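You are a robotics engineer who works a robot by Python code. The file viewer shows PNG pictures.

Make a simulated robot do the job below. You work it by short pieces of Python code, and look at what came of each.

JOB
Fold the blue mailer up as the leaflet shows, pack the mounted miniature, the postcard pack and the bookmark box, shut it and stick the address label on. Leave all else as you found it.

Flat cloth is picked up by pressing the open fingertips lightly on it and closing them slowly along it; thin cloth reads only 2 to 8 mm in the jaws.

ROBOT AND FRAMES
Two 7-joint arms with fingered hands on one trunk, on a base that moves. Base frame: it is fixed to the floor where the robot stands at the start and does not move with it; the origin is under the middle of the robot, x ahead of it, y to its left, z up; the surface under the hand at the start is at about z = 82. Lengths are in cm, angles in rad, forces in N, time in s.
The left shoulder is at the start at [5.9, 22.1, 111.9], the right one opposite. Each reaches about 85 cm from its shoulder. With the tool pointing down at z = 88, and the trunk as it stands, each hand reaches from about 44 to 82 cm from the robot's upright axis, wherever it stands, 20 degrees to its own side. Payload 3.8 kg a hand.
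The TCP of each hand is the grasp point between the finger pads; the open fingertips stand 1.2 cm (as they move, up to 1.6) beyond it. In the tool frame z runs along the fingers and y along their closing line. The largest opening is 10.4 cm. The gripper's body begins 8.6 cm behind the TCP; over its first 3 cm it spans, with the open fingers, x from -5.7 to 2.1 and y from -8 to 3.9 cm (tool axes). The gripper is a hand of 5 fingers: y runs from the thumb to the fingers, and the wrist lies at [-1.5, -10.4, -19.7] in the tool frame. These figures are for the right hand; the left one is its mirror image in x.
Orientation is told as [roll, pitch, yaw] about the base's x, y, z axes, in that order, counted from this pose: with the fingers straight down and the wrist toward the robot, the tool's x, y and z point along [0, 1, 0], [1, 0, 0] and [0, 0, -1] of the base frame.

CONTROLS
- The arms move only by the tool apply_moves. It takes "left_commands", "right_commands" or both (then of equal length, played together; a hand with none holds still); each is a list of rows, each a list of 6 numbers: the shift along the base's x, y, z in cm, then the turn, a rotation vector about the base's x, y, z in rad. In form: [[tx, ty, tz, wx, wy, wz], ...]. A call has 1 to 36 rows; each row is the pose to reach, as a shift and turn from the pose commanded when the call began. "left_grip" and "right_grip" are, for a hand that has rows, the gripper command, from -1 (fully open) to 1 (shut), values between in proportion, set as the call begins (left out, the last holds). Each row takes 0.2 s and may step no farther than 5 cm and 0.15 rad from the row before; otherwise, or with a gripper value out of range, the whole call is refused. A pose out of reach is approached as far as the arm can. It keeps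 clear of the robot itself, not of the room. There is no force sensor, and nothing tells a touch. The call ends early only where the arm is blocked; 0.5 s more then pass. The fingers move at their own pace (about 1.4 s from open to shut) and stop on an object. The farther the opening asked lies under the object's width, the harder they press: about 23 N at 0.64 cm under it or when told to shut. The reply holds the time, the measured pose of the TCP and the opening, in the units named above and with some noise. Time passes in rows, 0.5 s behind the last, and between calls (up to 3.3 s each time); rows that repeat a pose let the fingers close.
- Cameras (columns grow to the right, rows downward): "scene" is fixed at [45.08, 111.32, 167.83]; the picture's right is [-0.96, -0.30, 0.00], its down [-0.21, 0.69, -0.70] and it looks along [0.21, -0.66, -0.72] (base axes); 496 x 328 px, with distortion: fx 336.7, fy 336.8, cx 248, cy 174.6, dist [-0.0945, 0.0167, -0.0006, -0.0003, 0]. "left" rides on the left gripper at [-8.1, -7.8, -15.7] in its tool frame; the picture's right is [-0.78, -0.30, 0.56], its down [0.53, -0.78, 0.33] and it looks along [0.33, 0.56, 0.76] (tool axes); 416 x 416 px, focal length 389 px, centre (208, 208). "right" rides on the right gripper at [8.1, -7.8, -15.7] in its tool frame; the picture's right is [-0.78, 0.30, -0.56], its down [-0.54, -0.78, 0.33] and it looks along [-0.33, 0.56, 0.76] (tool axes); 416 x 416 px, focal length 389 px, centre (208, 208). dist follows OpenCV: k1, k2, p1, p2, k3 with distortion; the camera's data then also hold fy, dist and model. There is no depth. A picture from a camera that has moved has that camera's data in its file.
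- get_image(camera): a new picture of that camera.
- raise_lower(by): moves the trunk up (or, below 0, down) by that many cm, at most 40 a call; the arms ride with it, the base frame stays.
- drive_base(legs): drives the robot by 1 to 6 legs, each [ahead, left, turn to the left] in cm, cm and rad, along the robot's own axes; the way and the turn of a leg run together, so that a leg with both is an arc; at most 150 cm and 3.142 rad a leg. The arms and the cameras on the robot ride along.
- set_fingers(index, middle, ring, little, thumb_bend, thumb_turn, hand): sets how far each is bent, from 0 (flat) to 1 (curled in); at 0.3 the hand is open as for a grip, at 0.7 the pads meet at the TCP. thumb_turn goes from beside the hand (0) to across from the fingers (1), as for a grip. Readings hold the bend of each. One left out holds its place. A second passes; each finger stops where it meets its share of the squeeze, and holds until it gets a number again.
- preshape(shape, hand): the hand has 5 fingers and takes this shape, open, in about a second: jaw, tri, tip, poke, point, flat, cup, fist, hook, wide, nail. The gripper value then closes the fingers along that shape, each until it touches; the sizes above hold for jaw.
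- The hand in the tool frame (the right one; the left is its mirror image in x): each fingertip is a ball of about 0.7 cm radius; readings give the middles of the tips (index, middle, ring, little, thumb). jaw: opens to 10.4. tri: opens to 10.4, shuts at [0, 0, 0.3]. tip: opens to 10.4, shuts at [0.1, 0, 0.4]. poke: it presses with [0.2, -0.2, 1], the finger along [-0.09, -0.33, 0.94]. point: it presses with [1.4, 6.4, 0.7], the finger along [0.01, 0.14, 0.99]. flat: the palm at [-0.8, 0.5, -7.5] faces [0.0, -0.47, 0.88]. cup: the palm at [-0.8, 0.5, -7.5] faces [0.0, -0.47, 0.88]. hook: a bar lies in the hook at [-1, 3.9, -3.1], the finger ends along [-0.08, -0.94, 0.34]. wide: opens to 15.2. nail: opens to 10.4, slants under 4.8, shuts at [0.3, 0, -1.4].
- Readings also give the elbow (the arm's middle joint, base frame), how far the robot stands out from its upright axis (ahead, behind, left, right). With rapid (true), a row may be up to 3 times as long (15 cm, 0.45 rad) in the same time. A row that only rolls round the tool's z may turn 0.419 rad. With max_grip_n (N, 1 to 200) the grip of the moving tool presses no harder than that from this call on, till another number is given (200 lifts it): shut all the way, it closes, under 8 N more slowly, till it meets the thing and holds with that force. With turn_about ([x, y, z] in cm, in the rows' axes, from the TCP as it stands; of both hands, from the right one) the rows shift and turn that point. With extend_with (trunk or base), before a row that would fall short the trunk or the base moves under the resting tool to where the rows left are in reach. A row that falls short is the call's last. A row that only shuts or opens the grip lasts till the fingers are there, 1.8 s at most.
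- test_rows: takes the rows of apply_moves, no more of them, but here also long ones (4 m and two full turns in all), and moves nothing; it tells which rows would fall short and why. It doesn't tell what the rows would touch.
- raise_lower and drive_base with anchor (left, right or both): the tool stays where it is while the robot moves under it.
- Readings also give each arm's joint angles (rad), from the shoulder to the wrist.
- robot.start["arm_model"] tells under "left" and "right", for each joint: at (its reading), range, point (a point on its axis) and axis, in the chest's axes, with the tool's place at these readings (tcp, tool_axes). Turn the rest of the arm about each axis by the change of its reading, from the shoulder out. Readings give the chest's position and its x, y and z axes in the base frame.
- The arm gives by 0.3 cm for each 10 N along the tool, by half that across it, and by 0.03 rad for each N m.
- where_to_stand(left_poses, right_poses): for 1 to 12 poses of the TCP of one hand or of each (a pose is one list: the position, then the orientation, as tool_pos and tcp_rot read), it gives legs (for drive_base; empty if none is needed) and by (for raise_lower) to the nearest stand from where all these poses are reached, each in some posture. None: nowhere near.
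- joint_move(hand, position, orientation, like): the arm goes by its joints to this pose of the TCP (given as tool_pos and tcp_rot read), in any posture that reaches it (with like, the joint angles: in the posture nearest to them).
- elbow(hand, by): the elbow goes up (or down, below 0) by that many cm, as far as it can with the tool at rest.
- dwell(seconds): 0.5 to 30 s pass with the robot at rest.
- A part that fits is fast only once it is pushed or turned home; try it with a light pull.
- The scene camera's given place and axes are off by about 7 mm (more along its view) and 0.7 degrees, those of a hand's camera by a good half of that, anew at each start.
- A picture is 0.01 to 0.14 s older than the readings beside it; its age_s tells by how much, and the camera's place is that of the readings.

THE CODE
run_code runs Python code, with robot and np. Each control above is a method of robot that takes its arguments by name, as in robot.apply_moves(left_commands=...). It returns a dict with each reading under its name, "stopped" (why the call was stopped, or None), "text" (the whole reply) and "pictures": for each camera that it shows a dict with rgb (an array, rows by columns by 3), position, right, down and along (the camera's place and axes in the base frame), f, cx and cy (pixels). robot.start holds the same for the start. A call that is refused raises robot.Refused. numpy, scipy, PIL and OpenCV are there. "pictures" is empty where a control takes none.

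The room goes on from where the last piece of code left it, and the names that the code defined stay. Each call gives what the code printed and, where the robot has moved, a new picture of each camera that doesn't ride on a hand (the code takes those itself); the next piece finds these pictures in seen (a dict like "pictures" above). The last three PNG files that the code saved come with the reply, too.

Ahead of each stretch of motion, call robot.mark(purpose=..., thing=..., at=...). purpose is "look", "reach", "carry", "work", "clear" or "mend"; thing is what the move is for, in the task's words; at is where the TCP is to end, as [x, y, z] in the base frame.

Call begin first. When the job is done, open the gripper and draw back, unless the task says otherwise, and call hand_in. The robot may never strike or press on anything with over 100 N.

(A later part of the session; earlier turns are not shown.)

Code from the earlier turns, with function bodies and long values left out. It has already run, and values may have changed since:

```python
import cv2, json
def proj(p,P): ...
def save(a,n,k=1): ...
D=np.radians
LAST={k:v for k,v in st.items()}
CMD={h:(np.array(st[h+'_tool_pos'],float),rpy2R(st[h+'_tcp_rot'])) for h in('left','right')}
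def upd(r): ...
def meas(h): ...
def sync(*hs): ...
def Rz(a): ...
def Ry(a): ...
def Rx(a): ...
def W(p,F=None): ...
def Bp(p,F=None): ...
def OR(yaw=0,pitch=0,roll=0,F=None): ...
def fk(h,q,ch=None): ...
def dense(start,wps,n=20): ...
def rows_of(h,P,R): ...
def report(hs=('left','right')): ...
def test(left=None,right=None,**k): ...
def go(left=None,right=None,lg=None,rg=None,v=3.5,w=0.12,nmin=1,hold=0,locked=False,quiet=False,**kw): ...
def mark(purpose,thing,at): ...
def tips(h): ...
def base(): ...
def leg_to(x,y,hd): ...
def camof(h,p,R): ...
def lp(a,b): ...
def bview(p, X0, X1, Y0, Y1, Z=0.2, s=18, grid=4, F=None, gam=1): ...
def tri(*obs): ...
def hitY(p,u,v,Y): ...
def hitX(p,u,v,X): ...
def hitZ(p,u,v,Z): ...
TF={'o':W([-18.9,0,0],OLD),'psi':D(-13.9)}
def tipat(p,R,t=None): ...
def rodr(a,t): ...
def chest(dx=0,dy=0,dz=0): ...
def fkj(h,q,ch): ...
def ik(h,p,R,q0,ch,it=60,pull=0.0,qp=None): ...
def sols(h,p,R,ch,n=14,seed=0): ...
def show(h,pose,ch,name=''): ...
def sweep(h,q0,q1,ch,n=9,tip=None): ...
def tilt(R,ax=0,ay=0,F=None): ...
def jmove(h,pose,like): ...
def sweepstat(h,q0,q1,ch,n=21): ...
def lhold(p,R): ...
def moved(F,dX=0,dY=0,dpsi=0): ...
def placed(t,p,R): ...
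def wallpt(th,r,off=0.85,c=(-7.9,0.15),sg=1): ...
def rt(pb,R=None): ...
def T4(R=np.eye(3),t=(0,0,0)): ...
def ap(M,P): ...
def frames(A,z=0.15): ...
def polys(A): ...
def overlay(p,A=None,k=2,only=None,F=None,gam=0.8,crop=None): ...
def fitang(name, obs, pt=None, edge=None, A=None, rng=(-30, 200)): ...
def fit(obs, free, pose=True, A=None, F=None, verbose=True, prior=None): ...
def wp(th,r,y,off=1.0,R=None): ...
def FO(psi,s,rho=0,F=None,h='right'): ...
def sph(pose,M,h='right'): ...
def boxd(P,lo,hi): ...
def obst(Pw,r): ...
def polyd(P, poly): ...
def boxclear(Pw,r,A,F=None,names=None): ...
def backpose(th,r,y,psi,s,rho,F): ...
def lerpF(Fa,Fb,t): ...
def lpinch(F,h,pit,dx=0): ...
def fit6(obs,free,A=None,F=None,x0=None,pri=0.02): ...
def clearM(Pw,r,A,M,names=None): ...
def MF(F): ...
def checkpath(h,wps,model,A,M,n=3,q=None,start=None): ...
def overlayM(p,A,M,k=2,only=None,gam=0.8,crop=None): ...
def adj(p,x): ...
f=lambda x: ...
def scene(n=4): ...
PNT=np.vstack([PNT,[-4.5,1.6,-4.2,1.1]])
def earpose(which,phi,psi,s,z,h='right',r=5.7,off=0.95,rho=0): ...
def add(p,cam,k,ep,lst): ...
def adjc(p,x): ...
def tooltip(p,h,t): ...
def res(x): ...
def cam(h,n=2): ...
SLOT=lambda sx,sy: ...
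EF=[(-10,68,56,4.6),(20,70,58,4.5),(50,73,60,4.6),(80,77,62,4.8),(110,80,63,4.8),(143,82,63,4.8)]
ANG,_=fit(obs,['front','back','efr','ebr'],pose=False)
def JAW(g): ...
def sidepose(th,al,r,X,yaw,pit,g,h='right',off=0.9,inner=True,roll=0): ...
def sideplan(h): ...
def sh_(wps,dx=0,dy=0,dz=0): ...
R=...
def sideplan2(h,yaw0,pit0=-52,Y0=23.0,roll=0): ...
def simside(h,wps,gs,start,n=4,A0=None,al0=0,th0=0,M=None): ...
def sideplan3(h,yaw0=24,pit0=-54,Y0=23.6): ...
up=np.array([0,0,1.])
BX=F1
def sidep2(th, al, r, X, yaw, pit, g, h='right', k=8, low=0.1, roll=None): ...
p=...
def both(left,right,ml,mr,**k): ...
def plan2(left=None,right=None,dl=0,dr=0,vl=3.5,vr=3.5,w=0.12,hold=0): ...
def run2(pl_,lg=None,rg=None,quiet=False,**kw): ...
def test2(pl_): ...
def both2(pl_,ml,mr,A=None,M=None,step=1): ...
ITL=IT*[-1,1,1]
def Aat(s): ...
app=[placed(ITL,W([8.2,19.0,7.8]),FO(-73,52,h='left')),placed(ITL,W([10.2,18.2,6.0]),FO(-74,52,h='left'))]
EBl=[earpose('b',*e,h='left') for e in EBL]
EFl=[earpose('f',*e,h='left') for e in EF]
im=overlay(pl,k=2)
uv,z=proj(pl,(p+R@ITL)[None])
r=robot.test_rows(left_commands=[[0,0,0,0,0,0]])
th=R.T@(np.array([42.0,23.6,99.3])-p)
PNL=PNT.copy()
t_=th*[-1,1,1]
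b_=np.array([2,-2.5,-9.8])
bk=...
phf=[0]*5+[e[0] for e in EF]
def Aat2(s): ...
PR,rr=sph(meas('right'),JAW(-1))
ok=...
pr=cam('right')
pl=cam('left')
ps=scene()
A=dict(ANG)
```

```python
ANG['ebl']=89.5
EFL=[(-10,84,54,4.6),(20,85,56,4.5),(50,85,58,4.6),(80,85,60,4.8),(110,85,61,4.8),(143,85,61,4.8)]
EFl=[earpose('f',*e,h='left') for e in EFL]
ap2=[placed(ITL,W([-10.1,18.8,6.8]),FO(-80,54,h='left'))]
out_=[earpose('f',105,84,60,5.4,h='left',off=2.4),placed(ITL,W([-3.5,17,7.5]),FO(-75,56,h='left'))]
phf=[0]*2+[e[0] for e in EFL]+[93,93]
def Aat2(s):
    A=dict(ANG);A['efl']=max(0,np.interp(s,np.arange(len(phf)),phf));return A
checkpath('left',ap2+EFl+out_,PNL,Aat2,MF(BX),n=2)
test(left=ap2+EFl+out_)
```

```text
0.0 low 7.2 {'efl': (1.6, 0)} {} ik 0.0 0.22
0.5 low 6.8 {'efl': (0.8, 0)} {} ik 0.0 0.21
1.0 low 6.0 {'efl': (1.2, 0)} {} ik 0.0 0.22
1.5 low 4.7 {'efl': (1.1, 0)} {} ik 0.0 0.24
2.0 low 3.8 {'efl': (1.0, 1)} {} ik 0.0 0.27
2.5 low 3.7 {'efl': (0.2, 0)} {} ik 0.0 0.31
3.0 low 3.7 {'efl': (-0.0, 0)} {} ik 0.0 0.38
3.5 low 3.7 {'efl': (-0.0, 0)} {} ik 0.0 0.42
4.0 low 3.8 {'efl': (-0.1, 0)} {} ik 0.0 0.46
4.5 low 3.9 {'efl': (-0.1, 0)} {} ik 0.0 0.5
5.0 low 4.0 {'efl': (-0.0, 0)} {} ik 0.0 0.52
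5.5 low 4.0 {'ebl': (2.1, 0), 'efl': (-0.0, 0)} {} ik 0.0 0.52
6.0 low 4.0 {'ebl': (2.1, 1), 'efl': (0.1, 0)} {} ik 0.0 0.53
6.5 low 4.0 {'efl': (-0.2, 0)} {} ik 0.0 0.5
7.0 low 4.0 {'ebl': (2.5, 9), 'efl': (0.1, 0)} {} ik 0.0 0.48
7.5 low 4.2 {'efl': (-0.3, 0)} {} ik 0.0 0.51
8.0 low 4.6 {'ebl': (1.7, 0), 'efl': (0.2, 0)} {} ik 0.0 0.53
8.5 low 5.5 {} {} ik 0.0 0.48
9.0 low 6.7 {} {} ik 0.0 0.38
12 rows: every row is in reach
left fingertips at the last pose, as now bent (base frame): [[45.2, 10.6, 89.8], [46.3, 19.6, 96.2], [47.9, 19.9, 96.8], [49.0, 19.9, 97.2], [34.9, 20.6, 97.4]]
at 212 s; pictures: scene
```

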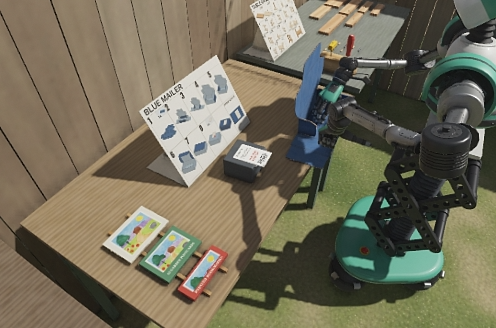

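```python
ok=go(left=ap2+EFl[:1],v=3,quiet=True)
if ok:
    mark('work','blue mailer: left front ear',EFl[-1][0])
    ok=go(left=EFl[1:],v=2.2,w=0.1)
if ok:
    out_=[earpose('f',105,84,60,5.2,h='left',off=2.4),placed(ITL,W([-3.5,18,7.5]),FO(-72,53,h='left')),placed(ITL,W([-5,24,8.5]),FO(-62,46,h='left'))]
    mark('reach','blue mailer: left side wall',out_[-1][0])
    go(left=out_,v=3)
pr=cam('right');pl=cam('left');ps=scene();A=dict(ANG);A['efl']=91
save(overlay(pr,A,k=2),'r.png');save(overlay(pl,A,k=2),'l.png');save(overlay(ps,A,k=4,crop=(220,20,430,200)),'s.png')
```

```text
t 217.5 rows 9
 left: box [-3.4  17.78  6.52] err [-0.05  0.15 -0.11] rot [-0.1 -0.2  0. ] grip 14.92 bend [0.01, 1.0, 1.0, 1.0, 0.34, 0.14] q [0.86, 0.99, -0.98, 2.04, 1.26, -1.47, -0.48] elbow [-21.  45.  27.]
 right: box [-0.12 -3.49  1.17] err [0.28 0.41 0.72] rot [ 1.2 -1.4  0.1] grip 9.27 bend [0.3, 0.3, 0.31, 0.3, 0.38, 0.97] q [0.65, 0.54, -0.87, 1.75, 1.12, -1.13, -0.58] elbow [-28. -35.  18.]
t 219.6 rows 8
 left: box [-8.55 33.29  7.85] err [ 0.06 -0.1   0.13] rot [ 0.  -0.2 -0.3] grip 14.76 bend [0.0, 1.0, 1.0, 1.0, 0.34, 0.14] q [0.64, 1.86, -1.0, 2.21, 1.89, -0.7, -0.78] elbow [-37.  53.  44.]
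 right: box [-0.13 -3.41  1.09] err [0.27 0.49 0.64] rot [ 0.9 -1.   0.1] grip 9.33 bend [0.3, 0.3, 0.31, 0.3, 0.38, 0.97] q [0.66, 0.54, -0.87, 1.75, 1.12, -1.14, -0.57] elbow [-27. -35.  18.]
at 220 s; pictures: scene, r.png, l.png, s.png
```

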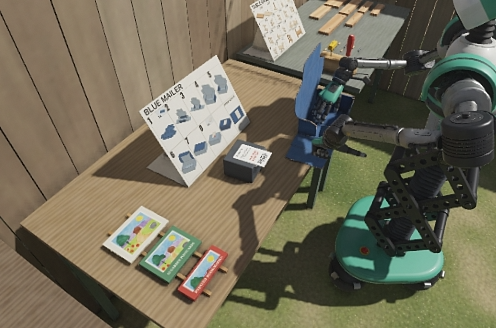

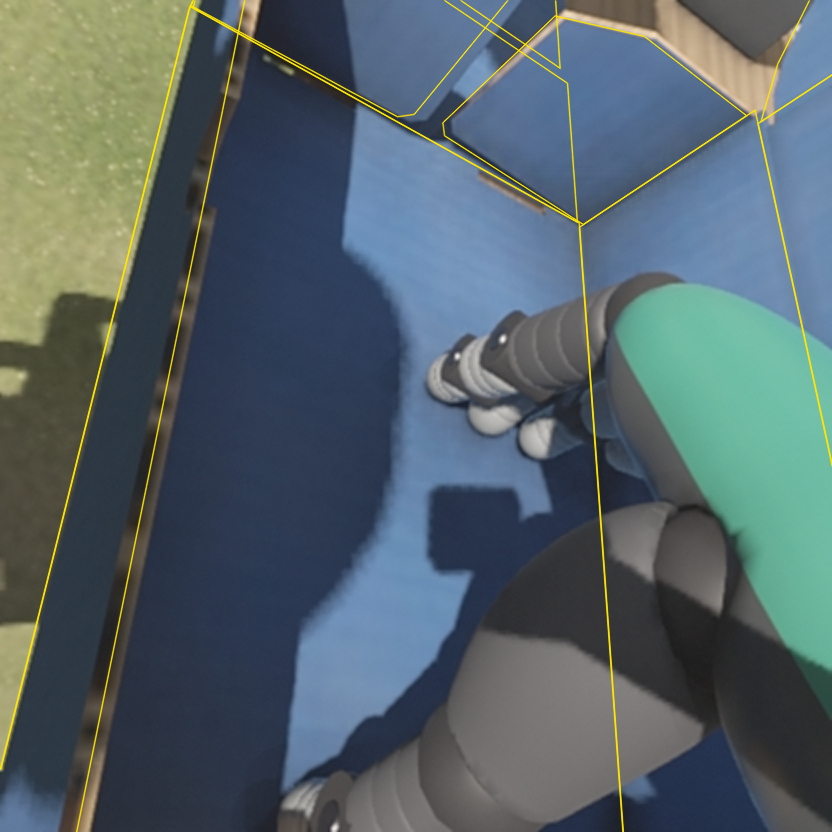

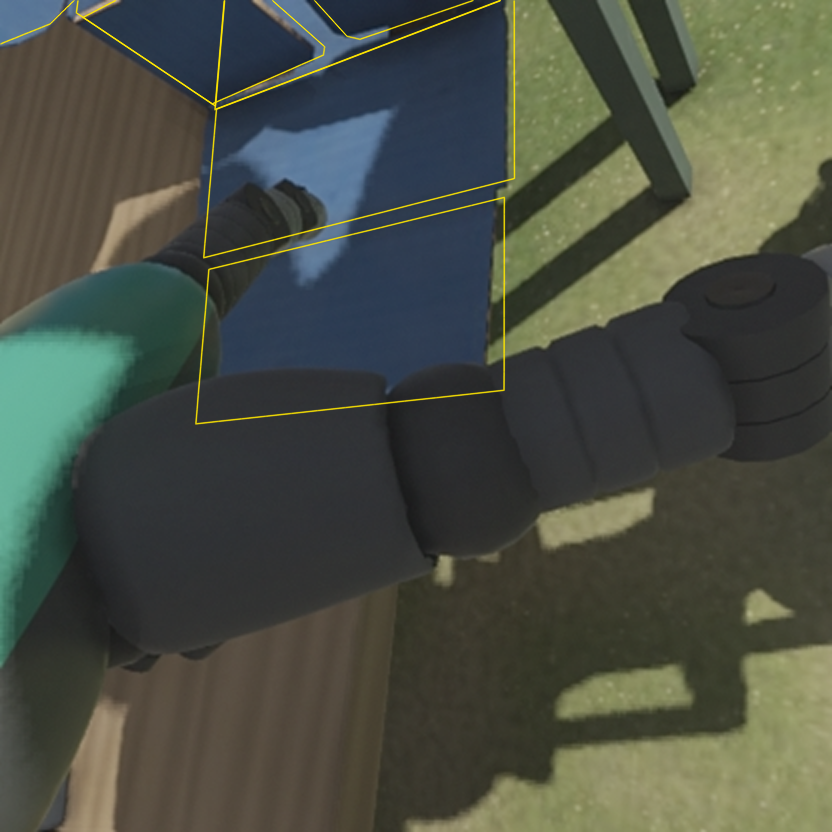

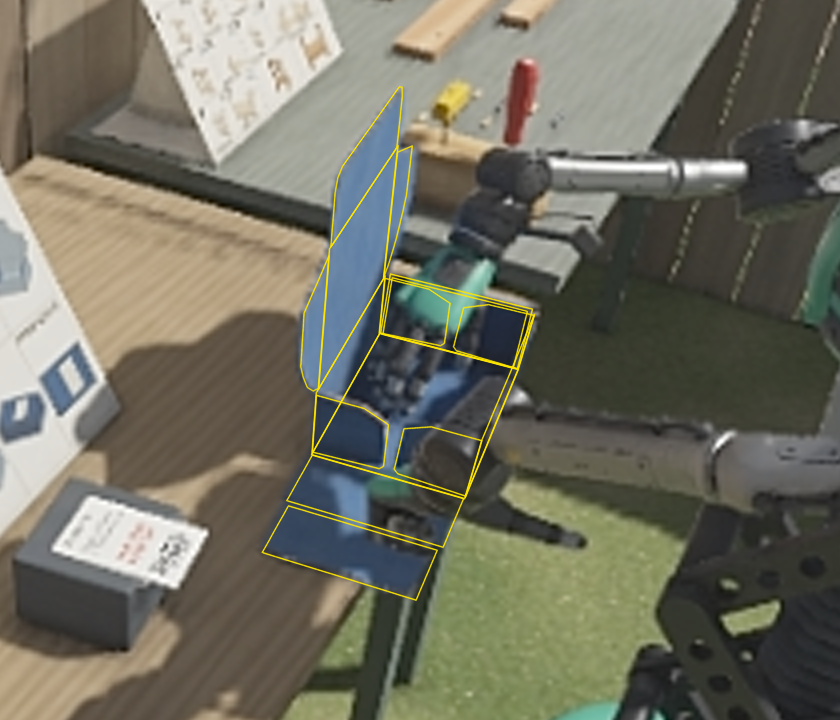

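```python
ANG.update(efl=90,ebl=89.5)
obs=[(pr,256,96,'base',[4.12,11.42,0.14]),(pr,155,40,'base',[-4.12,11.42,0.14]),(pl,253.3,12,'sl',[-7.8,0,0],[-7.8,7.7,0]),(pl,253,88,'sl',[-7.8,0,0],[-7.8,7.7,0]),(pl,102,62,'sl',[7.8,0,0],[7.8,7.7,0]),(pl,98.5,122,'sl',[7.8,0,0],[7.8,7.7,0]),(pr,89,200,'front',[-7.3,11.7,0],[-7.3,-11.7,0]),(pr,44,410,'front',[-7.3,11.7,0],[-7.3,-11.7,0])]
A1,F1=fit(obs,['front'])
print([hitZ(pl,u/2,v/2,0.28).round(2) for u,v in ((498,195),(487,360))],[Bp(W(hitZ(pl,u/2,v/2,0.28)),TF).round(2) for u,v in ((498,195),(487,360),(397,600),(378,820))])
BX=F1;ANG['front']=A1['front']
h='left';mir=np.array([-1,1,1]);J=JAW(-1);tpr=J[8,:3]*mir
xe=lambda Y,tx: Bp(W([tx,Bp(W([-6,Y,0]),TF)[1],0],TF))[0]
Y0=23.8;x0=xe(Y0,-1.15);print(x0)
R0_=OR(-30,-66)@Rz(D(6))
preL=[placed(tpr,W([xe(Y0,-8.0),Y0+3,2.5]),OR(-36,-55)),placed(tpr,W([xe(Y0,-6.0),Y0+1.5,-3.0]),R0_),placed(tpr,W([x0,Y0,-3.6]),R0_)]
AL=[placed(tpr,W([x0,Y0,-0.8]),R0_),placed(tpr,W([x0+0.3,Y0-.3,1.8]),OR(-33,-64)@Rz(D(8)))]
for w,ro in [((33,9,3.4,-3.6,43,-59),13),((48,11,3.6,-2.9,55,-52),18),((62,12,4.0,-2.0,66,-44),20),((75,13,4.7,-0.6,76,-36),14),((86,15,5.2,0.8,85,-29),7)]:
    AL.append(sidep2(*w,-1,h='left',roll=ro)[0])
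midL=(W([-14,31,7]),OR(-50,-20))
simside('left',[midL]+preL+AL,[-1]*12,CMD['left'],n=2)
test(left=[midL]+preL+AL)
```

```text
pose TF [ 5.39 11.25  0.  ] 4.8 {'front': np.float64(89.6)} res [ 0.2  0.5  1.3 -0.3  0.4 -0.6  3.   0.9 -0.1  0.1]
[array([-7.23, 20.19,  0.28]), array([-6.82, 26.39,  0.28])] [array([-3.87, 30.58,  0.28]), array([-4.09, 36.79,  0.28]), array([-1.52, 45.41,  0.28]), array([-1.75, 52.63,  0.28])]
-4.570913691875946
0.00 th 0 al 0 gap 5.4 il sph 4 edge 1.2 table 6.0 grey 59.2 {} {}
0.50 th 0 al 0 gap 6.6 il sph 4 edge 0.6 table 8.0 grey 58.9 {} {}
1.00 th 0 al 0 gap 7.8 il sph 4 edge 2.1 table 9.7 grey 58.3 {} {}
1.50 th 0 al 0 gap 6.5 il sph 8 edge 2.7 table 9.2 grey 56.8 {} {}
2.00 th 0 al 0 gap 3.7 il sph 8 edge 4.0 table 7.8 grey 55.3 {} {}
2.50 th 0 al 0 gap 2.7 il sph 8 edge 3.5 table 6.9 grey 54.4 {} {}
3.00 th 0 al 0 gap 2.4 il sph 12 edge 2.4 table 5.3 grey 53.6 {} {}
3.50 th 0 al 0 gap 0.9 il sph 13 edge 0.9 table 2.5 grey 52.9 {} {}
4.00 th 0 al 0 gap 0.1 il sph 14 edge 0.4 table 0.4 grey 52.5 {} {}
4.50 th 3 al 2 gap 0.0 il sph 14 edge 0.4 table 0.4 grey 52.5 {'sl': (2.1, 1)} {}
5.00 th 8 al 4 gap 0.1 il sph 14 edge 0.4 table 0.4 grey 52.5 {'sl': (1.6, 1)} {}
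5.50 th 13 al 6 gap 0.1 il sph 10 edge 0.4 table 0.4 grey 52.4 {'sl': (1.3, 1)} {}
6.00 th 18 al 9 gap 0.0 il sph 1 edge 0.3 table 1.2 grey 52.4 {'sl': (1.0, 0)} {}
6.50 th 26 al 10 gap 0.0 il sph 1 edge 0.1 table 2.6 grey 52.4 {'sl': (1.1, 0)} {}
7.00 th 33 al 11 gap 0.1 il sph 1 edge 0.0 table 4.0 grey 52.5 {'sl': (1.4, 0)} {}
7.50 th 40 al 11 gap 0.1 il sph 1 edge 0.0 table 3.3 grey 52.1 {'sl': (1.5, 0)} {}
8.00 th 48 al 12 gap 0.0 il sph 0 edge 0.0 table 2.3 grey 51.5 {'sl': (1.8, 0)} {}
8.50 th 55 al 12 gap 0.1 il sph 0 edge 0.0 table 1.4 grey 50.9 {'sl': (2.2, 0)} {}
9.00 th 62 al 13 gap 0.1 il sph 0 edge 0.0 table 1.9 grey 50.2 {} {}
9.50 th 68 al 13 gap 0.1 il sph 0 edge 0.0 table 3.2 grey 49.4 {} {}
10.00 th 75 al 14 gap 0.1 il sph 0 edge 0.0 table 4.7 grey 48.5 {} {}
10.50 th 80 al 14 gap 0.0 il sph 4 edge 0.0 table 5.9 grey 47.5 {} {}
11.00 th 86 al 15 gap 0.1 il sph 4 edge 0.0 table 6.9 grey 46.4 {} {}
26 rows: left hand would fall short: row 8, 9, 10, 11, 12, 13, 14, 15, 16, 17, 18, 19, 20, 21, 22, 23, 24, 25, 26 (row 8: joint 3, 5 at its end (1 is at the shoulder); short by 0.4 cm and 0.017 rad; another posture of the arm reaches the last pose; with extend_with the robot looks for a place from which the rows are in reach)
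left fingertips at the last pose, as now bent (base frame): [[44.6, 4.5, 99.6], [48.6, 14.5, 97.6], [50.3, 14.7, 98.0], [51.4, 14.7, 98.5], [38.1, 18.9, 96.0]]
at 222 s; pictures: scene
```

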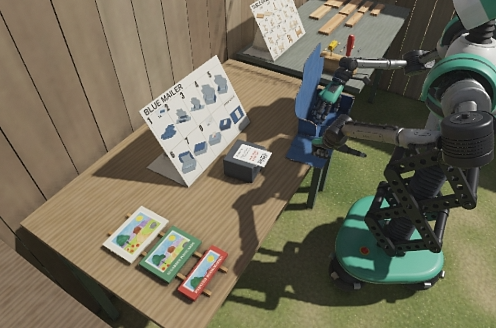

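```python
cands={'a':[(W([-12,34,6]),OR(-80,-20)),(W([-15,31,-1]),OR(-60,-52))],
'b':[(W([-13,36,4]),OR(-70,-5)),(W([-17,32,-3]),OR(-55,-45))],
'c':[(W([-11,33,7]),OR(-88,-10)),(W([-14,31,1]),OR(-75,-50))]}
for k,c in cands.items():
    print(k);test2(plan2(left=c+preL[1:]+AL))
def ikpath(h,wps,n=4,pull=0.1,q=None,ch=None,start=None):
    q=np.array(LAST[h+'_joint angles']) if q is None else q;ch=ch or chest()
    P,R=dense(start or CMD[h],wps,n);R=R.as_matrix()
    for i,(p,r) in enumerate(zip(P,R)):
        q,e,mg,ps=ik(h,p,r,q,ch,it=25,pull=pull)
        if i%n==0: print(i//n,round(e,1),round(mg,2),q.round(2),Bp(ps[3],TF).round(0))
    return q
ikpath('left',cands['c']+preL[1:]+AL)
```

```text
a
29 rows: left hand would fall short: row 9, 10, 11, 12, 13, 14, 15, 16, 17, 18, 19, 20, 21, 22, 23, 24, 25, 26, 27, 28, 29 (row 9: joint 3, 5 at its end (1 is at the shoulder); short by 0.5 cm and 0.035 rad; another posture of the arm reaches the last pose; with extend_with the robot looks for a place from which the rows are in reach)
left 
b
27 rows: left hand would fall short: row 8, 9, 10, 11, 12, 13, 14, 15, 16, 17, 18, 19, 20, 21, 22, 23, 24, 25, 26, 27 (row 8: joint 3, 5 at its end (1 is at the shoulder); short by 1.1 cm and 0.087 rad; another posture of the arm reaches the last pose; with extend_with the robot looks for a place from which the rows are in reach)
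left 
c
31 rows: left hand would fall short: row 10, 11, 12, 13, 14, 15, 16, 17, 18, 19, 20, 21, 22, 23, 24, 25, 26, 27, 28, 29, 30, 31 (row 10: joint 3, 5 at its end (1 is at the shoulder); short by 0.9 cm and 0.07 rad; another posture of the arm reaches the last pose; with extend_with the robot looks for a place from which the rows are in reach)
left 
0 0.0 0.31 [ 0.67  1.85 -1.02  2.21  1.88 -0.72 -0.77] [-37.  60.  44.]
1 0.0 0.42 [ 1.06  1.77 -1.47  1.96  2.44 -1.01 -1.75] [-37.  60.  40.]
2 16.3 0.0 [ 0.65  1.52 -1.62  1.45  2.86 -1.42 -2.63] [-33.  60.  35.]
3 0.0 0.28 [-0.4  -0.12  0.62  1.4   2.17 -1.45 -2.35] [-46.  29.  11.]
4 0.0 0.27 [-0.27 -0.13  0.62  1.33  2.09 -1.4  -2.34] [-43.  29.  10.]
5 0.0 0.25 [-0.34 -0.15  0.59  1.48  2.1  -1.35 -2.27] [-44.  28.  11.]
6 0.0 0.3 [-0.38 -0.1   0.56  1.61  2.08 -1.31 -2.18] [-46.  30.  11.]
7 0.0 0.47 [-0.36  0.07  0.54  1.71  1.99 -1.37 -2.  ] [-45.  35.  11.]
8 0.0 0.57 [-0.29  0.28  0.46  1.77  1.94 -1.44 -1.84] [-43.  41.  12.]
9 0.0 0.55 [-0.18  0.52  0.32  1.79  1.94 -1.46 -1.7 ] [-39.  46.  14.]
10 0.0 0.58 [-0.04  0.69  0.16  1.82  1.94 -1.43 -1.49] [-35.  50.  16.]
11 0.0 0.61 [ 0.15  0.8  -0.04  1.81  1.91 -1.4  -1.32] [-31.  52.  18.]
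at 224 s; pictures: scene
```

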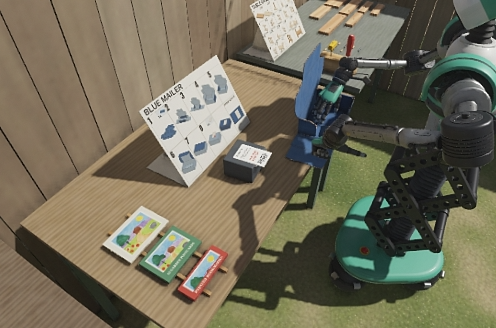

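```python
def jsweep(h,q0,q1,model,n=16,A=None):
    ch=chest();Ps=[];out=[]
    for s in np.linspace(0,1,n):
        P,R,ps,J_=fkj(h,np.array(q0)+(np.array(q1)-np.array(q0))*s,ch);Ps.append(P)
        Pw,rr=sph((P,R),model,h);Pw=np.vstack([Pw,np.linspace(ps[5],ps[3],6)[1:]]);rr=np.r_[rr,np.full(5,4.5)]
        PT=(Pw-TF['o'])@Rz(TF['psi']);tb=(boxd(PT,[0,-15.2,-4],[70,130,0])-rr).min()
        c=clearM(Pw,rr,A or ANG,MF(BX));out.append((round(float(tb),1),min([v[0] for v in c.values()]+[9]),min(obst(Pw,rr).values())))
    dev,sink,_=sweepstat(h,q0,q1,ch)
    return round(dev,1),round(sink,1),np.array(out).min(0),np.array([Bp(p) for p in Ps[::3]]).round(0).tolist()
q0=np.array(LAST['left_joint angles'])
for tgt in (preL[0],placed(tpr,W([xe(Y0,-9.0),Y0+3,0.5]),OR(-36,-58))):
  for like in ([-0.4,0.2,0.4,1.8,2.2,-1.1,-2.2],[-0.2,0.6,0.0,1.9,2.2,-0.9,-2.0],[-0.6,0.1,0.7,1.8,2.1,-1.3,-2.2]):
    q,e,mg,ps=ik('left',*tgt,like,chest(),it=60,pull=0.2,qp=np.array(like))
    print(round(e,1),round(mg,2),q.round(2),Bp(ps[3],TF).round(0),jsweep('left',q0,q,PNL))
```

```text
0.0 0.39 [-0.76  0.06  0.49  1.84  2.29 -1.13 -2.1 ] [-55.  34.  17.] (np.float64(20.9), np.float64(0.0), array([ 4.8,  0.8, 11.9]), [[-9.0, 33.0, 8.0], [-8.0, 21.0, 6.0], [-8.0, 12.0, 7.0], [-7.0, 10.0, 7.0], [-8.0, 16.0, 4.0], [-16.0, 27.0, -2.0]])
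0.0 0.33 [-0.82  0.18  0.41  1.84  2.45 -1.04 -2.2 ] [-56.  38.  19.] (np.float64(19.7), np.float64(0.0), array([ 4.7,  0.4, 12. ]), [[-9.0, 33.0, 8.0], [-9.0, 21.0, 5.0], [-10.0, 13.0, 5.0], [-9.0, 10.0, 6.0], [-9.0, 15.0, 3.0], [-16.0, 27.0, -2.0]])
0.0 0.34 [-0.69 -0.06  0.58  1.84  2.15 -1.23 -2.01] [-53.  31.  16.] (np.float64(22.1), np.float64(0.0), array([ 4.8,  1.6, 11.8]), [[-9.0, 33.0, 8.0], [-8.0, 20.0, 6.0], [-7.0, 11.0, 8.0], [-5.0, 10.0, 9.0], [-6.0, 17.0, 5.0], [-16.0, 27.0, -2.0]])
0.0 0.44 [-0.71  0.04  0.48  1.71  2.33 -1.22 -2.19] [-54.  34.  16.] (np.float64(20.3), np.float64(0.0), array([ 3.4,  0.5, 11.7]), [[-9.0, 33.0, 8.0], [-8.0, 22.0, 6.0], [-7.0, 13.0, 6.0], [-6.0, 11.0, 6.0], [-8.0, 17.0, 2.0], [-17.0, 26.0, -5.0]])
0.0 0.37 [-0.77  0.17  0.38  1.71  2.49 -1.14 -2.29] [-55.  37.  18.] (np.float64(19.1), np.float64(0.0), array([ 3.2,  0.2, 11.8]), [[-9.0, 33.0, 8.0], [-9.0, 22.0, 5.0], [-9.0, 14.0, 5.0], [-8.0, 11.0, 5.0], [-9.0, 16.0, 2.0], [-17.0, 26.0, -5.0]])
0.0 0.33 [-0.64 -0.07  0.59  1.71  2.19 -1.31 -2.11] [-52.  31.  15.] (np.float64(21.3), np.float64(0.0), array([ 3.4,  1.2, 11.4]), [[-9.0, 33.0, 8.0], [-7.0, 21.0, 6.0], [-6.0, 13.0, 7.0], [-4.0, 12.0, 8.0], [-6.0, 18.0, 3.0], [-17.0, 26.0, -5.0]])
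at 224 s; pictures: none, as the robot has not moved
```

```python
mark('reach','blue mailer: left side wall',preL[2][0])
r=upd(robot.elbow(hand='left',by=-20));print(r['stopped']);sync('left');report()
for k,c in [('m',[midL]+preL[:1])]+list(cands.items()):
    print(k);test2(plan2(left=c+preL[1:]+AL))
```

```text
None
 left: box [-9.15 33.08  7.83] err [0. 0. 0.] rot [0. 0. 0.] grip 14.76 bend [0.0, 1.0, 1.0, 1.0, 0.34, 0.14] q [2.52, 2.09, -2.55, 2.21, 1.46, -1.3, -0.71] elbow [-43.  50.  27.]
 right: box [-0.14 -3.45  1.04] err [0.23 0.48 0.59] rot [ 1.1 -1.   0. ] grip 9.54 bend [0.3, 0.3, 0.31, 0.3, 0.38, 0.97] q [0.66, 0.55, -0.87, 1.75, 1.12, -1.14, -0.57] elbow [-27. -35.  18.]
m
26 rows: left hand would fall short: row 8, 9, 10, 11, 12, 13, 14, 15, 16, 17, 18, 19, 20, 21, 22, 23, 24, 25, 26 (row 8: joint 2, 3 at its end (1 is at the shoulder); short by 0.5 cm and 0.035 rad; another posture of the arm reaches the last pose; with extend_with the robot looks for a place from which the rows are in reach)
left 
a
29 rows: left hand would fall short: row 10, 11, 12, 13, 14, 15, 16, 17, 18, 19, 20, 21, 22, 23, 24, 25, 26, 27, 28, 29 (row 10: joint 2, 3 at its end (1 is at the shoulder); short by 1.6 cm and 0.105 rad; another posture of the arm reaches the last pose; with extend_with the robot looks for a place from which the rows are in reach)
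left 
b
27 rows: left hand would fall short: row 8, 9, 10, 11, 12, 13, 14, 15, 16, 17, 18, 19, 20, 21, 22, 23, 24, 25, 26, 27 (row 8: joint 2, 3 at its end (1 is at the shoulder); short by 0.7 cm and 0.052 rad; another posture of the arm reaches the last pose; with extend_with the robot looks for a place from which the rows are in reach)
left 
c
31 rows: left hand would fall short: row 10, 11, 12, 13, 14, 15, 16, 17, 18, 19, 20, 21, 22, 23, 24, 25, 26, 27, 28, 29, 30, 31 (row 10: joint 3, 5 at its end (1 is at the shoulder); short by 1.0 cm and 0.087 rad; another posture of the arm reaches the last pose; with extend_with the robot looks for a place from which the rows are in reach)
left
at 227 s; pictures: scene
```

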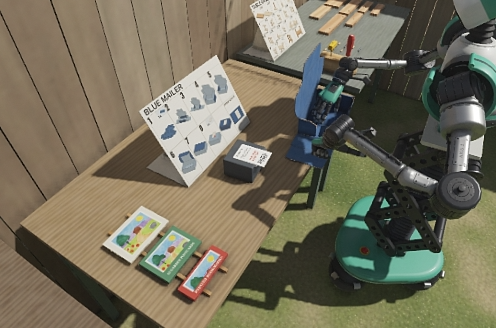

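```python
q0=np.array(LAST['left_joint angles'])
T1={'pre0':preL[0],'far':placed(tpr,W([xe(Y0,-9.0),Y0+6,4]),OR(-42,-50)),'mid':(W([-14,34,7]),OR(-50,-25))}
for nm,tgt in T1.items():
  for like in ([-0.5,0.3,0.4,1.8,2.2,-1.1,-2.0],[-0.6,0.7,0.3,1.9,2.2,-0.9,-1.8],[-0.6,0.1,0.7,1.8,2.1,-1.3,-2.0]):
    q,e,mg,ps_=ik('left',*tgt,like,chest(),it=60,pull=0.2,qp=np.array(like))
    print(nm,round(e,1),round(mg,2),q.round(2),Bp(ps_[3],TF).round(0),jsweep('left',q0,q,PNL))
```

```text
pre0 0.0 0.39 [-0.76  0.06  0.49  1.84  2.29 -1.13 -2.1 ] [-55.  34.  17.] (np.float64(30.7), np.float64(0.0), array([ 5. ,  1.2, 10.6]), [[-9.0, 33.0, 8.0], [-7.0, 36.0, 11.0], [-5.0, 20.0, 9.0], [-9.0, 3.0, 11.0], [-7.0, 4.0, 11.0], [-16.0, 27.0, -2.0]])
pre0 0.0 0.34 [-0.81  0.17  0.42  1.84  2.43 -1.06 -2.18] [-55.  37.  18.] (np.float64(29.1), np.float64(0.0), array([ 5.2,  0.5, 10.9]), [[-9.0, 33.0, 8.0], [-8.0, 36.0, 10.0], [-7.0, 21.0, 8.0], [-11.0, 4.0, 9.0], [-8.0, 4.0, 10.0], [-16.0, 27.0, -2.0]])
pre0 0.0 0.31 [-0.67 -0.09  0.61  1.84  2.12 -1.26 -2.  ] [-53.  30.  15.] (np.float64(32.9), np.float64(0.0), array([ 5. ,  9. , 10.6]), [[-9.0, 33.0, 8.0], [-6.0, 36.0, 12.0], [-3.0, 19.0, 11.0], [-7.0, 2.0, 14.0], [-4.0, 4.0, 14.0], [-16.0, 27.0, -2.0]])
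far 0.0 0.34 [-0.81  0.19  0.58  1.86  2.29 -1.18 -1.97] [-55.  38.  19.] (np.float64(28.5), np.float64(0.0), array([ 6.4,  9. , 10.9]), [[-9.0, 33.0, 8.0], [-7.0, 37.0, 11.0], [-5.0, 23.0, 10.0], [-9.0, 7.0, 10.0], [-8.0, 8.0, 10.0], [-17.0, 30.0, -1.0]])
far 0.0 0.28 [-0.88  0.3   0.52  1.86  2.42 -1.1  -2.06] [-56.  41.  21.] (np.float64(27.3), np.float64(0.0), array([ 6.7,  2.1, 11.3]), [[-9.0, 33.0, 8.0], [-8.0, 37.0, 10.0], [-7.0, 23.0, 8.0], [-10.0, 8.0, 9.0], [-9.0, 8.0, 9.0], [-17.0, 30.0, -1.0]])
far 0.0 0.44 [-0.71  0.06  0.68  1.86  2.12 -1.31 -1.87] [-54.  34.  16.] (np.float64(29.7), np.float64(0.0), array([ 6.4,  9. , 10.9]), [[-9.0, 33.0, 8.0], [-6.0, 37.0, 12.0], [-3.0, 22.0, 12.0], [-6.0, 6.0, 13.0], [-5.0, 8.0, 12.0], [-17.0, 30.0, -1.0]])
mid 0.0 0.27 [-0.88  0.5   0.82  2.17  1.93 -1.11 -1.33] [-54.  47.  23.] (np.float64(22.7), np.float64(0.0), array([ 8. ,  9. , 11.8]), [[-9.0, 33.0, 8.0], [-8.0, 38.0, 12.0], [-5.0, 26.0, 12.0], [-7.0, 13.0, 12.0], [-7.0, 14.0, 12.0], [-14.0, 34.0, 7.0]])
mid 0.0 0.12 [-1.03  0.61  0.82  2.17  2.07 -0.97 -1.4 ] [-54.  50.  27.] (np.float64(21.8), np.float64(0.0), array([ 8.,  9., 12.]), [[-9.0, 33.0, 8.0], [-8.0, 37.0, 11.0], [-7.0, 26.0, 11.0], [-9.0, 13.0, 11.0], [-8.0, 15.0, 11.0], [-14.0, 34.0, 7.0]])
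mid 0.0 0.34 [-0.76  0.39  0.83  2.17  1.82 -1.24 -1.28] [-53.  44.  20.] (np.float64(23.8), np.float64(0.0), array([ 8. ,  9. , 11.9]), [[-9.0, 33.0, 8.0], [-7.0, 38.0, 13.0], [-4.0, 25.0, 14.0], [-6.0, 12.0, 14.0], [-6.0, 14.0, 14.0], [-14.0, 34.0, 7.0]])
at 227 s; pictures: none, as the robot has not moved
```

```python
import itertools
res=[];ch=chest()
for X,Y,Z,yaw,pit in itertools.product((-15,-11),(26,31,36),(4,9),(-60,-45),(-30,-10)):
    tgt=(W([X,Y,Z]),OR(yaw,pit))
    for like in ([-0.6,0.7,0.6,2.1,1.9,-1.1,-1.3],[-0.1,1.0,0.1,2.2,1.9,-1.0,-1.0],[0.3,1.2,-0.4,2.2,2.0,-0.8,-1.1]):
        q,e,mg,ps_=ik('left',*tgt,like,ch,it=25,pull=0.05,qp=np.array(like))
        if e>0.3 or mg<0.2 or q[1]>1.3: continue
        dev,sink,_=sweepstat('left',q0,q,ch,n=11)
        res.append((round(dev,1),round(sink,1),(X,Y,Z,yaw,pit),q.round(2),round(mg,2),Bp(ps_[3],TF).round(0)))
res.sort(key=lambda r:r[0])
for r in res[:14]: print(r,jsweep('left',q0,r[3],PNL)[2:])
```

```text
(np.float64(11.4), np.float64(0.0), (-11, 26, 4, -60, -10), array([-0.73,  0.81,  0.49,  2.27,  1.53, -1.  , -0.94]), np.float64(0.25), array([-47.,  53.,  24.])) (array([ 7.8,  0.7, 11. ]), [[-9.0, 33.0, 8.0], [-9.0, 39.0, 11.0], [-6.0, 31.0, 10.0], [-7.0, 19.0, 8.0], [-8.0, 15.0, 7.0], [-11.0, 26.0, 4.0]])
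(np.float64(12.0), np.float64(0.0), (-11, 26, 4, -60, -10), array([-0.7 ,  0.77,  0.49,  2.27,  1.51, -1.04, -0.94]), np.float64(0.25), array([-47.,  52.,  23.])) (array([ 7.9,  0.6, 11. ]), [[-9.0, 33.0, 8.0], [-8.0, 39.0, 11.0], [-5.0, 31.0, 11.0], [-6.0, 19.0, 9.0], [-8.0, 15.0, 8.0], [-11.0, 26.0, 4.0]])
(np.float64(13.7), np.float64(0.0), (-11, 36, 4, -60, -10), array([-0.75,  0.79,  0.7 ,  2.04,  1.75, -1.18, -1.21]), np.float64(0.4), array([-48.,  53.,  24.])) (array([ 8. ,  9. , 10.5]), [[-9.0, 33.0, 8.0], [-8.0, 40.0, 12.0], [-4.0, 34.0, 13.0], [-3.0, 23.0, 10.0], [-5.0, 22.0, 8.0], [-11.0, 36.0, 4.0]])
(np.float64(14.4), np.float64(0.0), (-11, 31, 9, -60, -10), array([-0.78,  0.81,  0.75,  2.25,  1.71, -1.17, -0.99]), np.float64(0.27), array([-48.,  53.,  25.])) (array([ 8.,  9., 12.]), [[-9.0, 33.0, 8.0], [-9.0, 39.0, 12.0], [-5.0, 31.0, 13.0], [-6.0, 20.0, 12.0], [-7.0, 18.0, 12.0], [-11.0, 31.0, 9.0]])
(np.float64(14.4), np.float64(0.0), (-11, 36, 9, -60, -10), array([-0.77,  0.8 ,  0.83,  2.12,  1.79, -1.26, -1.11]), np.float64(0.38), array([-48.,  53.,  25.])) (array([ 8.,  9., 12.]), [[-9.0, 33.0, 8.0], [-8.0, 40.0, 13.0], [-4.0, 33.0, 14.0], [-4.0, 22.0, 13.0], [-5.0, 22.0, 12.0], [-11.0, 36.0, 9.0]])
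(np.float64(14.7), np.float64(0.0), (-11, 36, 4, -60, -10), array([-0.67,  0.72,  0.69,  2.04,  1.69, -1.26, -1.2 ]), np.float64(0.48), array([-47.,  52.,  22.])) (array([ 8. ,  9. , 10.6]), [[-9.0, 33.0, 8.0], [-8.0, 40.0, 12.0], [-3.0, 33.0, 13.0], [-3.0, 22.0, 11.0], [-4.0, 22.0, 9.0], [-11.0, 36.0, 4.0]])
(np.float64(14.9), np.float64(0.0), (-11, 31, 4, -60, -10), array([-0.76,  0.79,  0.61,  2.16,  1.66, -1.09, -1.09]), np.float64(0.35), array([-48.,  53.,  24.])) (array([ 7.9,  1.5, 10.8]), [[-9.0, 33.0, 8.0], [-8.0, 40.0, 11.0], [-5.0, 32.0, 11.0], [-5.0, 21.0, 9.0], [-7.0, 18.0, 8.0], [-11.0, 31.0, 4.0]])
(np.float64(15.5), np.float64(0.0), (-11, 31, 9, -60, -10), array([-0.66,  0.72,  0.72,  2.25,  1.64, -1.28, -0.97]), np.float64(0.27), array([-47.,  52.,  22.])) (array([ 8.,  9., 12.]), [[-9.0, 33.0, 8.0], [-8.0, 39.0, 13.0], [-5.0, 31.0, 14.0], [-5.0, 20.0, 13.0], [-6.0, 18.0, 13.0], [-11.0, 31.0, 9.0]])
(np.float64(15.6), np.float64(0.0), (-11, 36, 9, -60, -10), array([-0.65,  0.71,  0.8 ,  2.12,  1.71, -1.38, -1.09]), np.float64(0.4), array([-47.,  52.,  22.])) (array([ 8.,  9., 12.]), [[-9.0, 33.0, 8.0], [-8.0, 40.0, 13.0], [-4.0, 32.0, 15.0], [-3.0, 22.0, 14.0], [-5.0, 22.0, 13.0], [-11.0, 36.0, 9.0]])
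(np.float64(15.9), np.float64(0.0), (-11, 31, 4, -60, -10), array([-0.7 ,  0.73,  0.6 ,  2.16,  1.61, -1.16, -1.08]), np.float64(0.35), array([-48.,  52.,  22.])) (array([ 7.9,  2. , 10.9]), [[-9.0, 33.0, 8.0], [-8.0, 40.0, 12.0], [-4.0, 32.0, 12.0], [-5.0, 20.0, 10.0], [-6.0, 18.0, 8.0], [-11.0, 31.0, 4.0]])
(np.float64(16.0), np.float64(0.0), (-15, 36, 4, -60, -10), array([-0.87,  0.67,  0.79,  2.12,  1.75, -1.22, -1.27]), np.float64(0.28), array([-51.,  51.,  24.])) (array([ 8. ,  2.3, 11.2]), [[-9.0, 33.0, 8.0], [-8.0, 40.0, 12.0], [-5.0, 31.0, 12.0], [-5.0, 20.0, 10.0], [-7.0, 20.0, 8.0], [-15.0, 36.0, 4.0]])
(np.float64(16.4), np.float64(0.0), (-11, 26, 9, -60, -30), array([-0.73,  0.59,  0.63,  2.22,  1.91, -1.1 , -1.27]), np.float64(0.29), array([-50.,  49.,  21.])) (array([ 8.,  9., 12.]), [[-9.0, 33.0, 8.0], [-8.0, 37.0, 12.0], [-6.0, 27.0, 12.0], [-8.0, 13.0, 12.0], [-8.0, 11.0, 13.0], [-11.0, 26.0, 9.0]])
(np.float64(16.6), np.float64(0.0), (-11, 36, 4, -60, -30), array([-0.64,  0.62,  0.68,  1.84,  2.03, -1.3 , -1.53]), np.float64(0.51), array([-48.,  50.,  20.])) (array([ 8. ,  9. , 10.4]), [[-9.0, 33.0, 8.0], [-7.0, 40.0, 12.0], [-3.0, 32.0, 13.0], [-2.0, 20.0, 12.0], [-3.0, 20.0, 10.0], [-11.0, 36.0, 4.0]])
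(np.float64(16.7), np.float64(0.0), (-15, 36, 9, -60, -10), array([-0.87,  0.67,  0.92,  2.21,  1.8 , -1.31, -1.16]), np.float64(0.28), array([-51.,  51.,  25.])) (array([ 8.,  9., 12.]), [[-9.0, 33.0, 8.0], [-8.0, 39.0, 13.0], [-5.0, 30.0, 14.0], [-6.0, 19.0, 13.0], [-8.0, 20.0, 12.0], [-15.0, 36.0, 9.0]])
at 227 s; pictures: none, as the robot has not moved
```

```python
tgt=(W([-11,36,4.5]),OR(-60,-12))
q,e,mg,ps_=ik('left',*tgt,[-0.7,0.76,0.7,2.04,1.75,-1.2,-1.21],chest(),it=30);print(q.round(2),jsweep('left',q0,q,PNL))
mark('mend','left arm posture for the left side wall',tgt[0])
jmove('left',tgt,q)
wl=[placed(tpr,W([xe(Y0,-7.5),Y0+4,1.0]),OR(-42,-48))]+preL[1:]
test2(plan2(left=wl+AL));simside('left',wl,[-1]*5,CMD['left'],n=2)
```

```text
[-0.72  0.75  0.71  2.03  1.76 -1.22 -1.23] (np.float64(14.5), np.float64(0.0), array([ 8. ,  9. , 10.7]), [[-9.0, 33.0, 8.0], [-8.0, 40.0, 12.0], [-4.0, 33.0, 13.0], [-3.0, 22.0, 11.0], [-4.0, 21.0, 9.0], [-11.0, 36.0, 5.0]])
t 233.1
 left: box [-11.    36.01   4.52] err [0.   0.01 0.02] rot [-0.2 -0.1 -0.2] grip 14.76 bend [0.0, 1.0, 1.0, 1.0, 0.34, 0.14] q [-0.69, 0.72, 0.71, 2.03, 1.74, -1.25, -1.23] elbow [-49.  45.  22.]
23 rows: every row is in reach
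left 
0.00 th 0 al 0 gap 5.4 il sph 0 edge 3.4 table 5.7 grey 62.3 {} {}
0.50 th 0 al 0 gap 4.0 il sph 4 edge 3.6 table 7.0 grey 59.0 {} {}
1.00 th 0 al 0 gap 2.7 il sph 8 edge 3.5 table 7.1 grey 56.4 {} {}
1.50 th 0 al 0 gap 2.5 il sph 12 edge 3.3 table 6.5 grey 54.9 {} {}
2.00 th 0 al 0 gap 2.4 il sph 12 edge 2.4 table 5.3 grey 53.6 {} {}
2.50 th 0 al 0 gap 1.4 il sph 13 edge 1.7 table 3.2 grey 52.9 {} {}
3.00 th 0 al 0 gap 0.1 il sph 14 edge 0.4 table 0.4 grey 52.5 {} {}
at 233 s; pictures: scene
```

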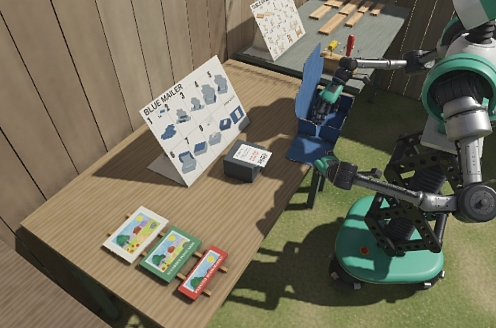

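```python
mark('reach','blue mailer: left side wall',preL[2][0])
pR,RR=CMD['right']
run2(plan2(left=wl[:2],right=[(pR-0.1*up,RR)],vl=2.5,w=0.1),lg=-1)
print(tips('left'),LAST['left_fingertips'])
pr=cam('right');pl=cam('left');ps=scene()
im=overlay(pl,k=2)
E=np.array([W([0,y,0],TF) for y in np.linspace(10,45,50)]);uv,z=proj(pl,E)
for u in uv: cv2.circle(im,tuple(np.round(u*2).astype(int)),1,(255,0,0),-1)
save(im,'l.png');save(overlay(ps,k=4,crop=(220,20,430,200)),'s.png')
```

```text
t 236.1 rows 12
 left: box [-12.67  24.55  -8.6 ] err [-0.02 -0.15  0.08] rot [-0.1 -0.1  0.4] grip 10.38 bend [0.3, 0.3, 0.3, 0.3, 0.3, 0.97] q [-0.48, 0.03, 0.43, 1.4, 2.39, -1.33, -2.46] elbow [-51.  26.  13.]
 right: box [-0.06 -3.54  1.06] err [0.32 0.4  0.71] rot [ 1.  -1.1  0.2] grip 9.53 bend [0.3, 0.3, 0.31, 0.3, 0.38, 0.97] q [0.66, 0.54, -0.87, 1.75, 1.12, -1.14, -0.57] elbow [-27. -35.  18.]
[[-11.03  22.21  -3.52]
 [ -9.96  23.56  -3.26]
 [ -9.35  25.13  -3.03]
 [-10.21  27.38  -2.22]
 [-14.33  26.08 -14.13]] [[-0.62, 5.79, 0.3], [1.11, 5.95, 0.44], [2.78, 5.88, 0.12], [4.3, 5.71, -1.9], [-0.12, -5.97, 0.22]]
at 236 s; pictures: scene, l.png, s.png
```

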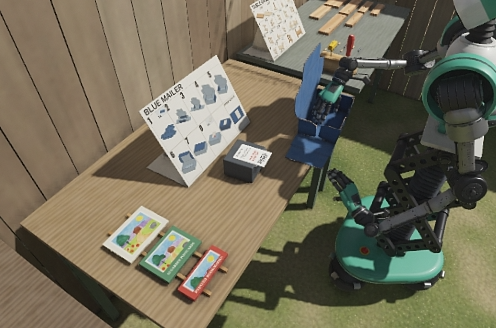

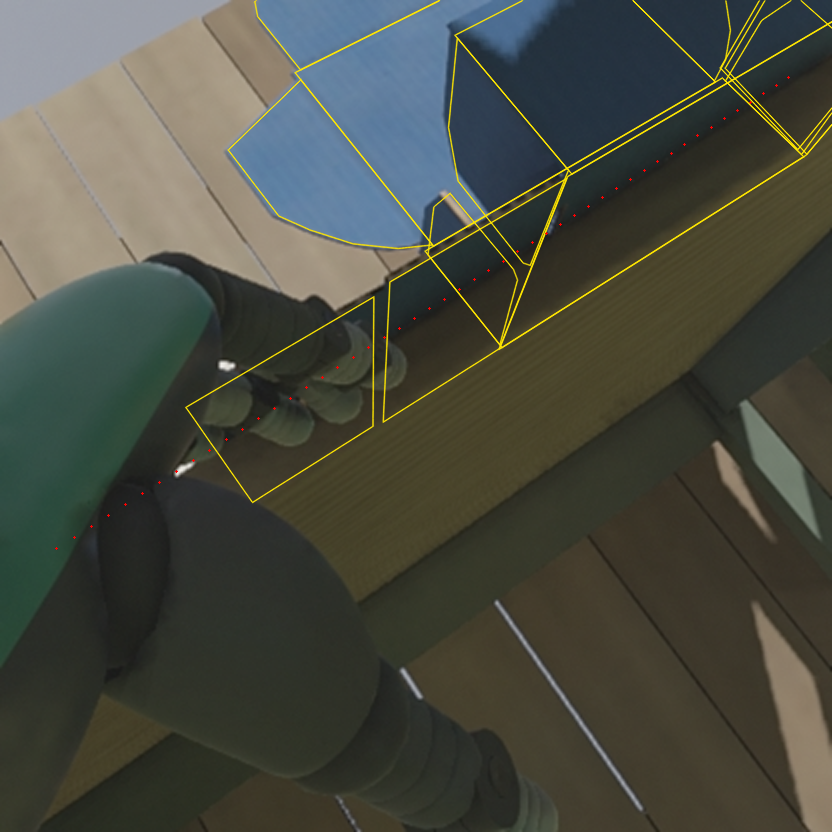

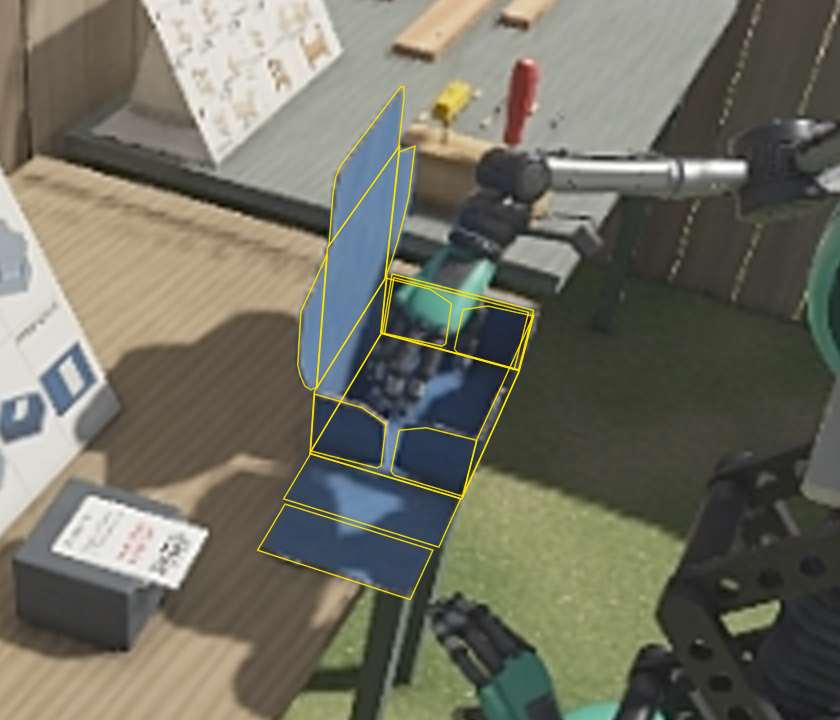

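```python
back_=Rz(TF['psi'])@np.array([-0.15,0,0])
wps=[(w[0]+back_,w[1]) for w in preL[2:]+AL[:2]]+AL[2:4]
mark('work','blue mailer: left side wall',AL[-1][0])
go(left=wps,v=1.9,w=0.1)
pr=cam('right');pl=cam('left');ps=scene()
A=dict(ANG);A['sl']=48;A['il']=11
save(overlay(pr,A,k=2),'r.png');save(overlay(pl,A,k=2),'l.png');save(overlay(ps,A,k=4,crop=(220,20,430,200)),'s.png');print(tips('left'),tips('right'))
```

```text
t 239.1 rows 12
 left: box [-5.84 23.55  3.27] err [ 0.01  0.02 -0.21] rot [ 0.2 -0.1 -0.2] grip 10.38 bend [0.31, 0.29, 0.3, 0.3, 0.3, 0.97] q [-0.41, 0.56, 0.3, 1.77, 2.22, -1.21, -1.98] elbow [-46.  40.  16.]
 right: box [-0.08 -3.54  1.03] err [0.29 0.39 0.68] rot [ 0.9 -1.1  0.2] grip 9.38 bend [0.3, 0.3, 0.31, 0.3, 0.38, 0.97] q [0.66, 0.54, -0.87, 1.75, 1.12, -1.14, -0.57] elbow [-27. -35.  18.]
[[-5.8  19.29  7.26]
 [-4.12 19.8   7.77]
 [-2.84 20.66  8.27]
 [-2.42 22.66  9.76]
 [-6.24 27.31 -1.31]] [[ 1.05  2.21  0.87]
 [ 2.72  1.82  0.81]
 [ 4.25  1.32  1.28]
 [ 5.66  0.6   3.11]
 [-1.71 -9.07  0.72]]
at 239 s; pictures: scene, r.png, l.png, s.png
```

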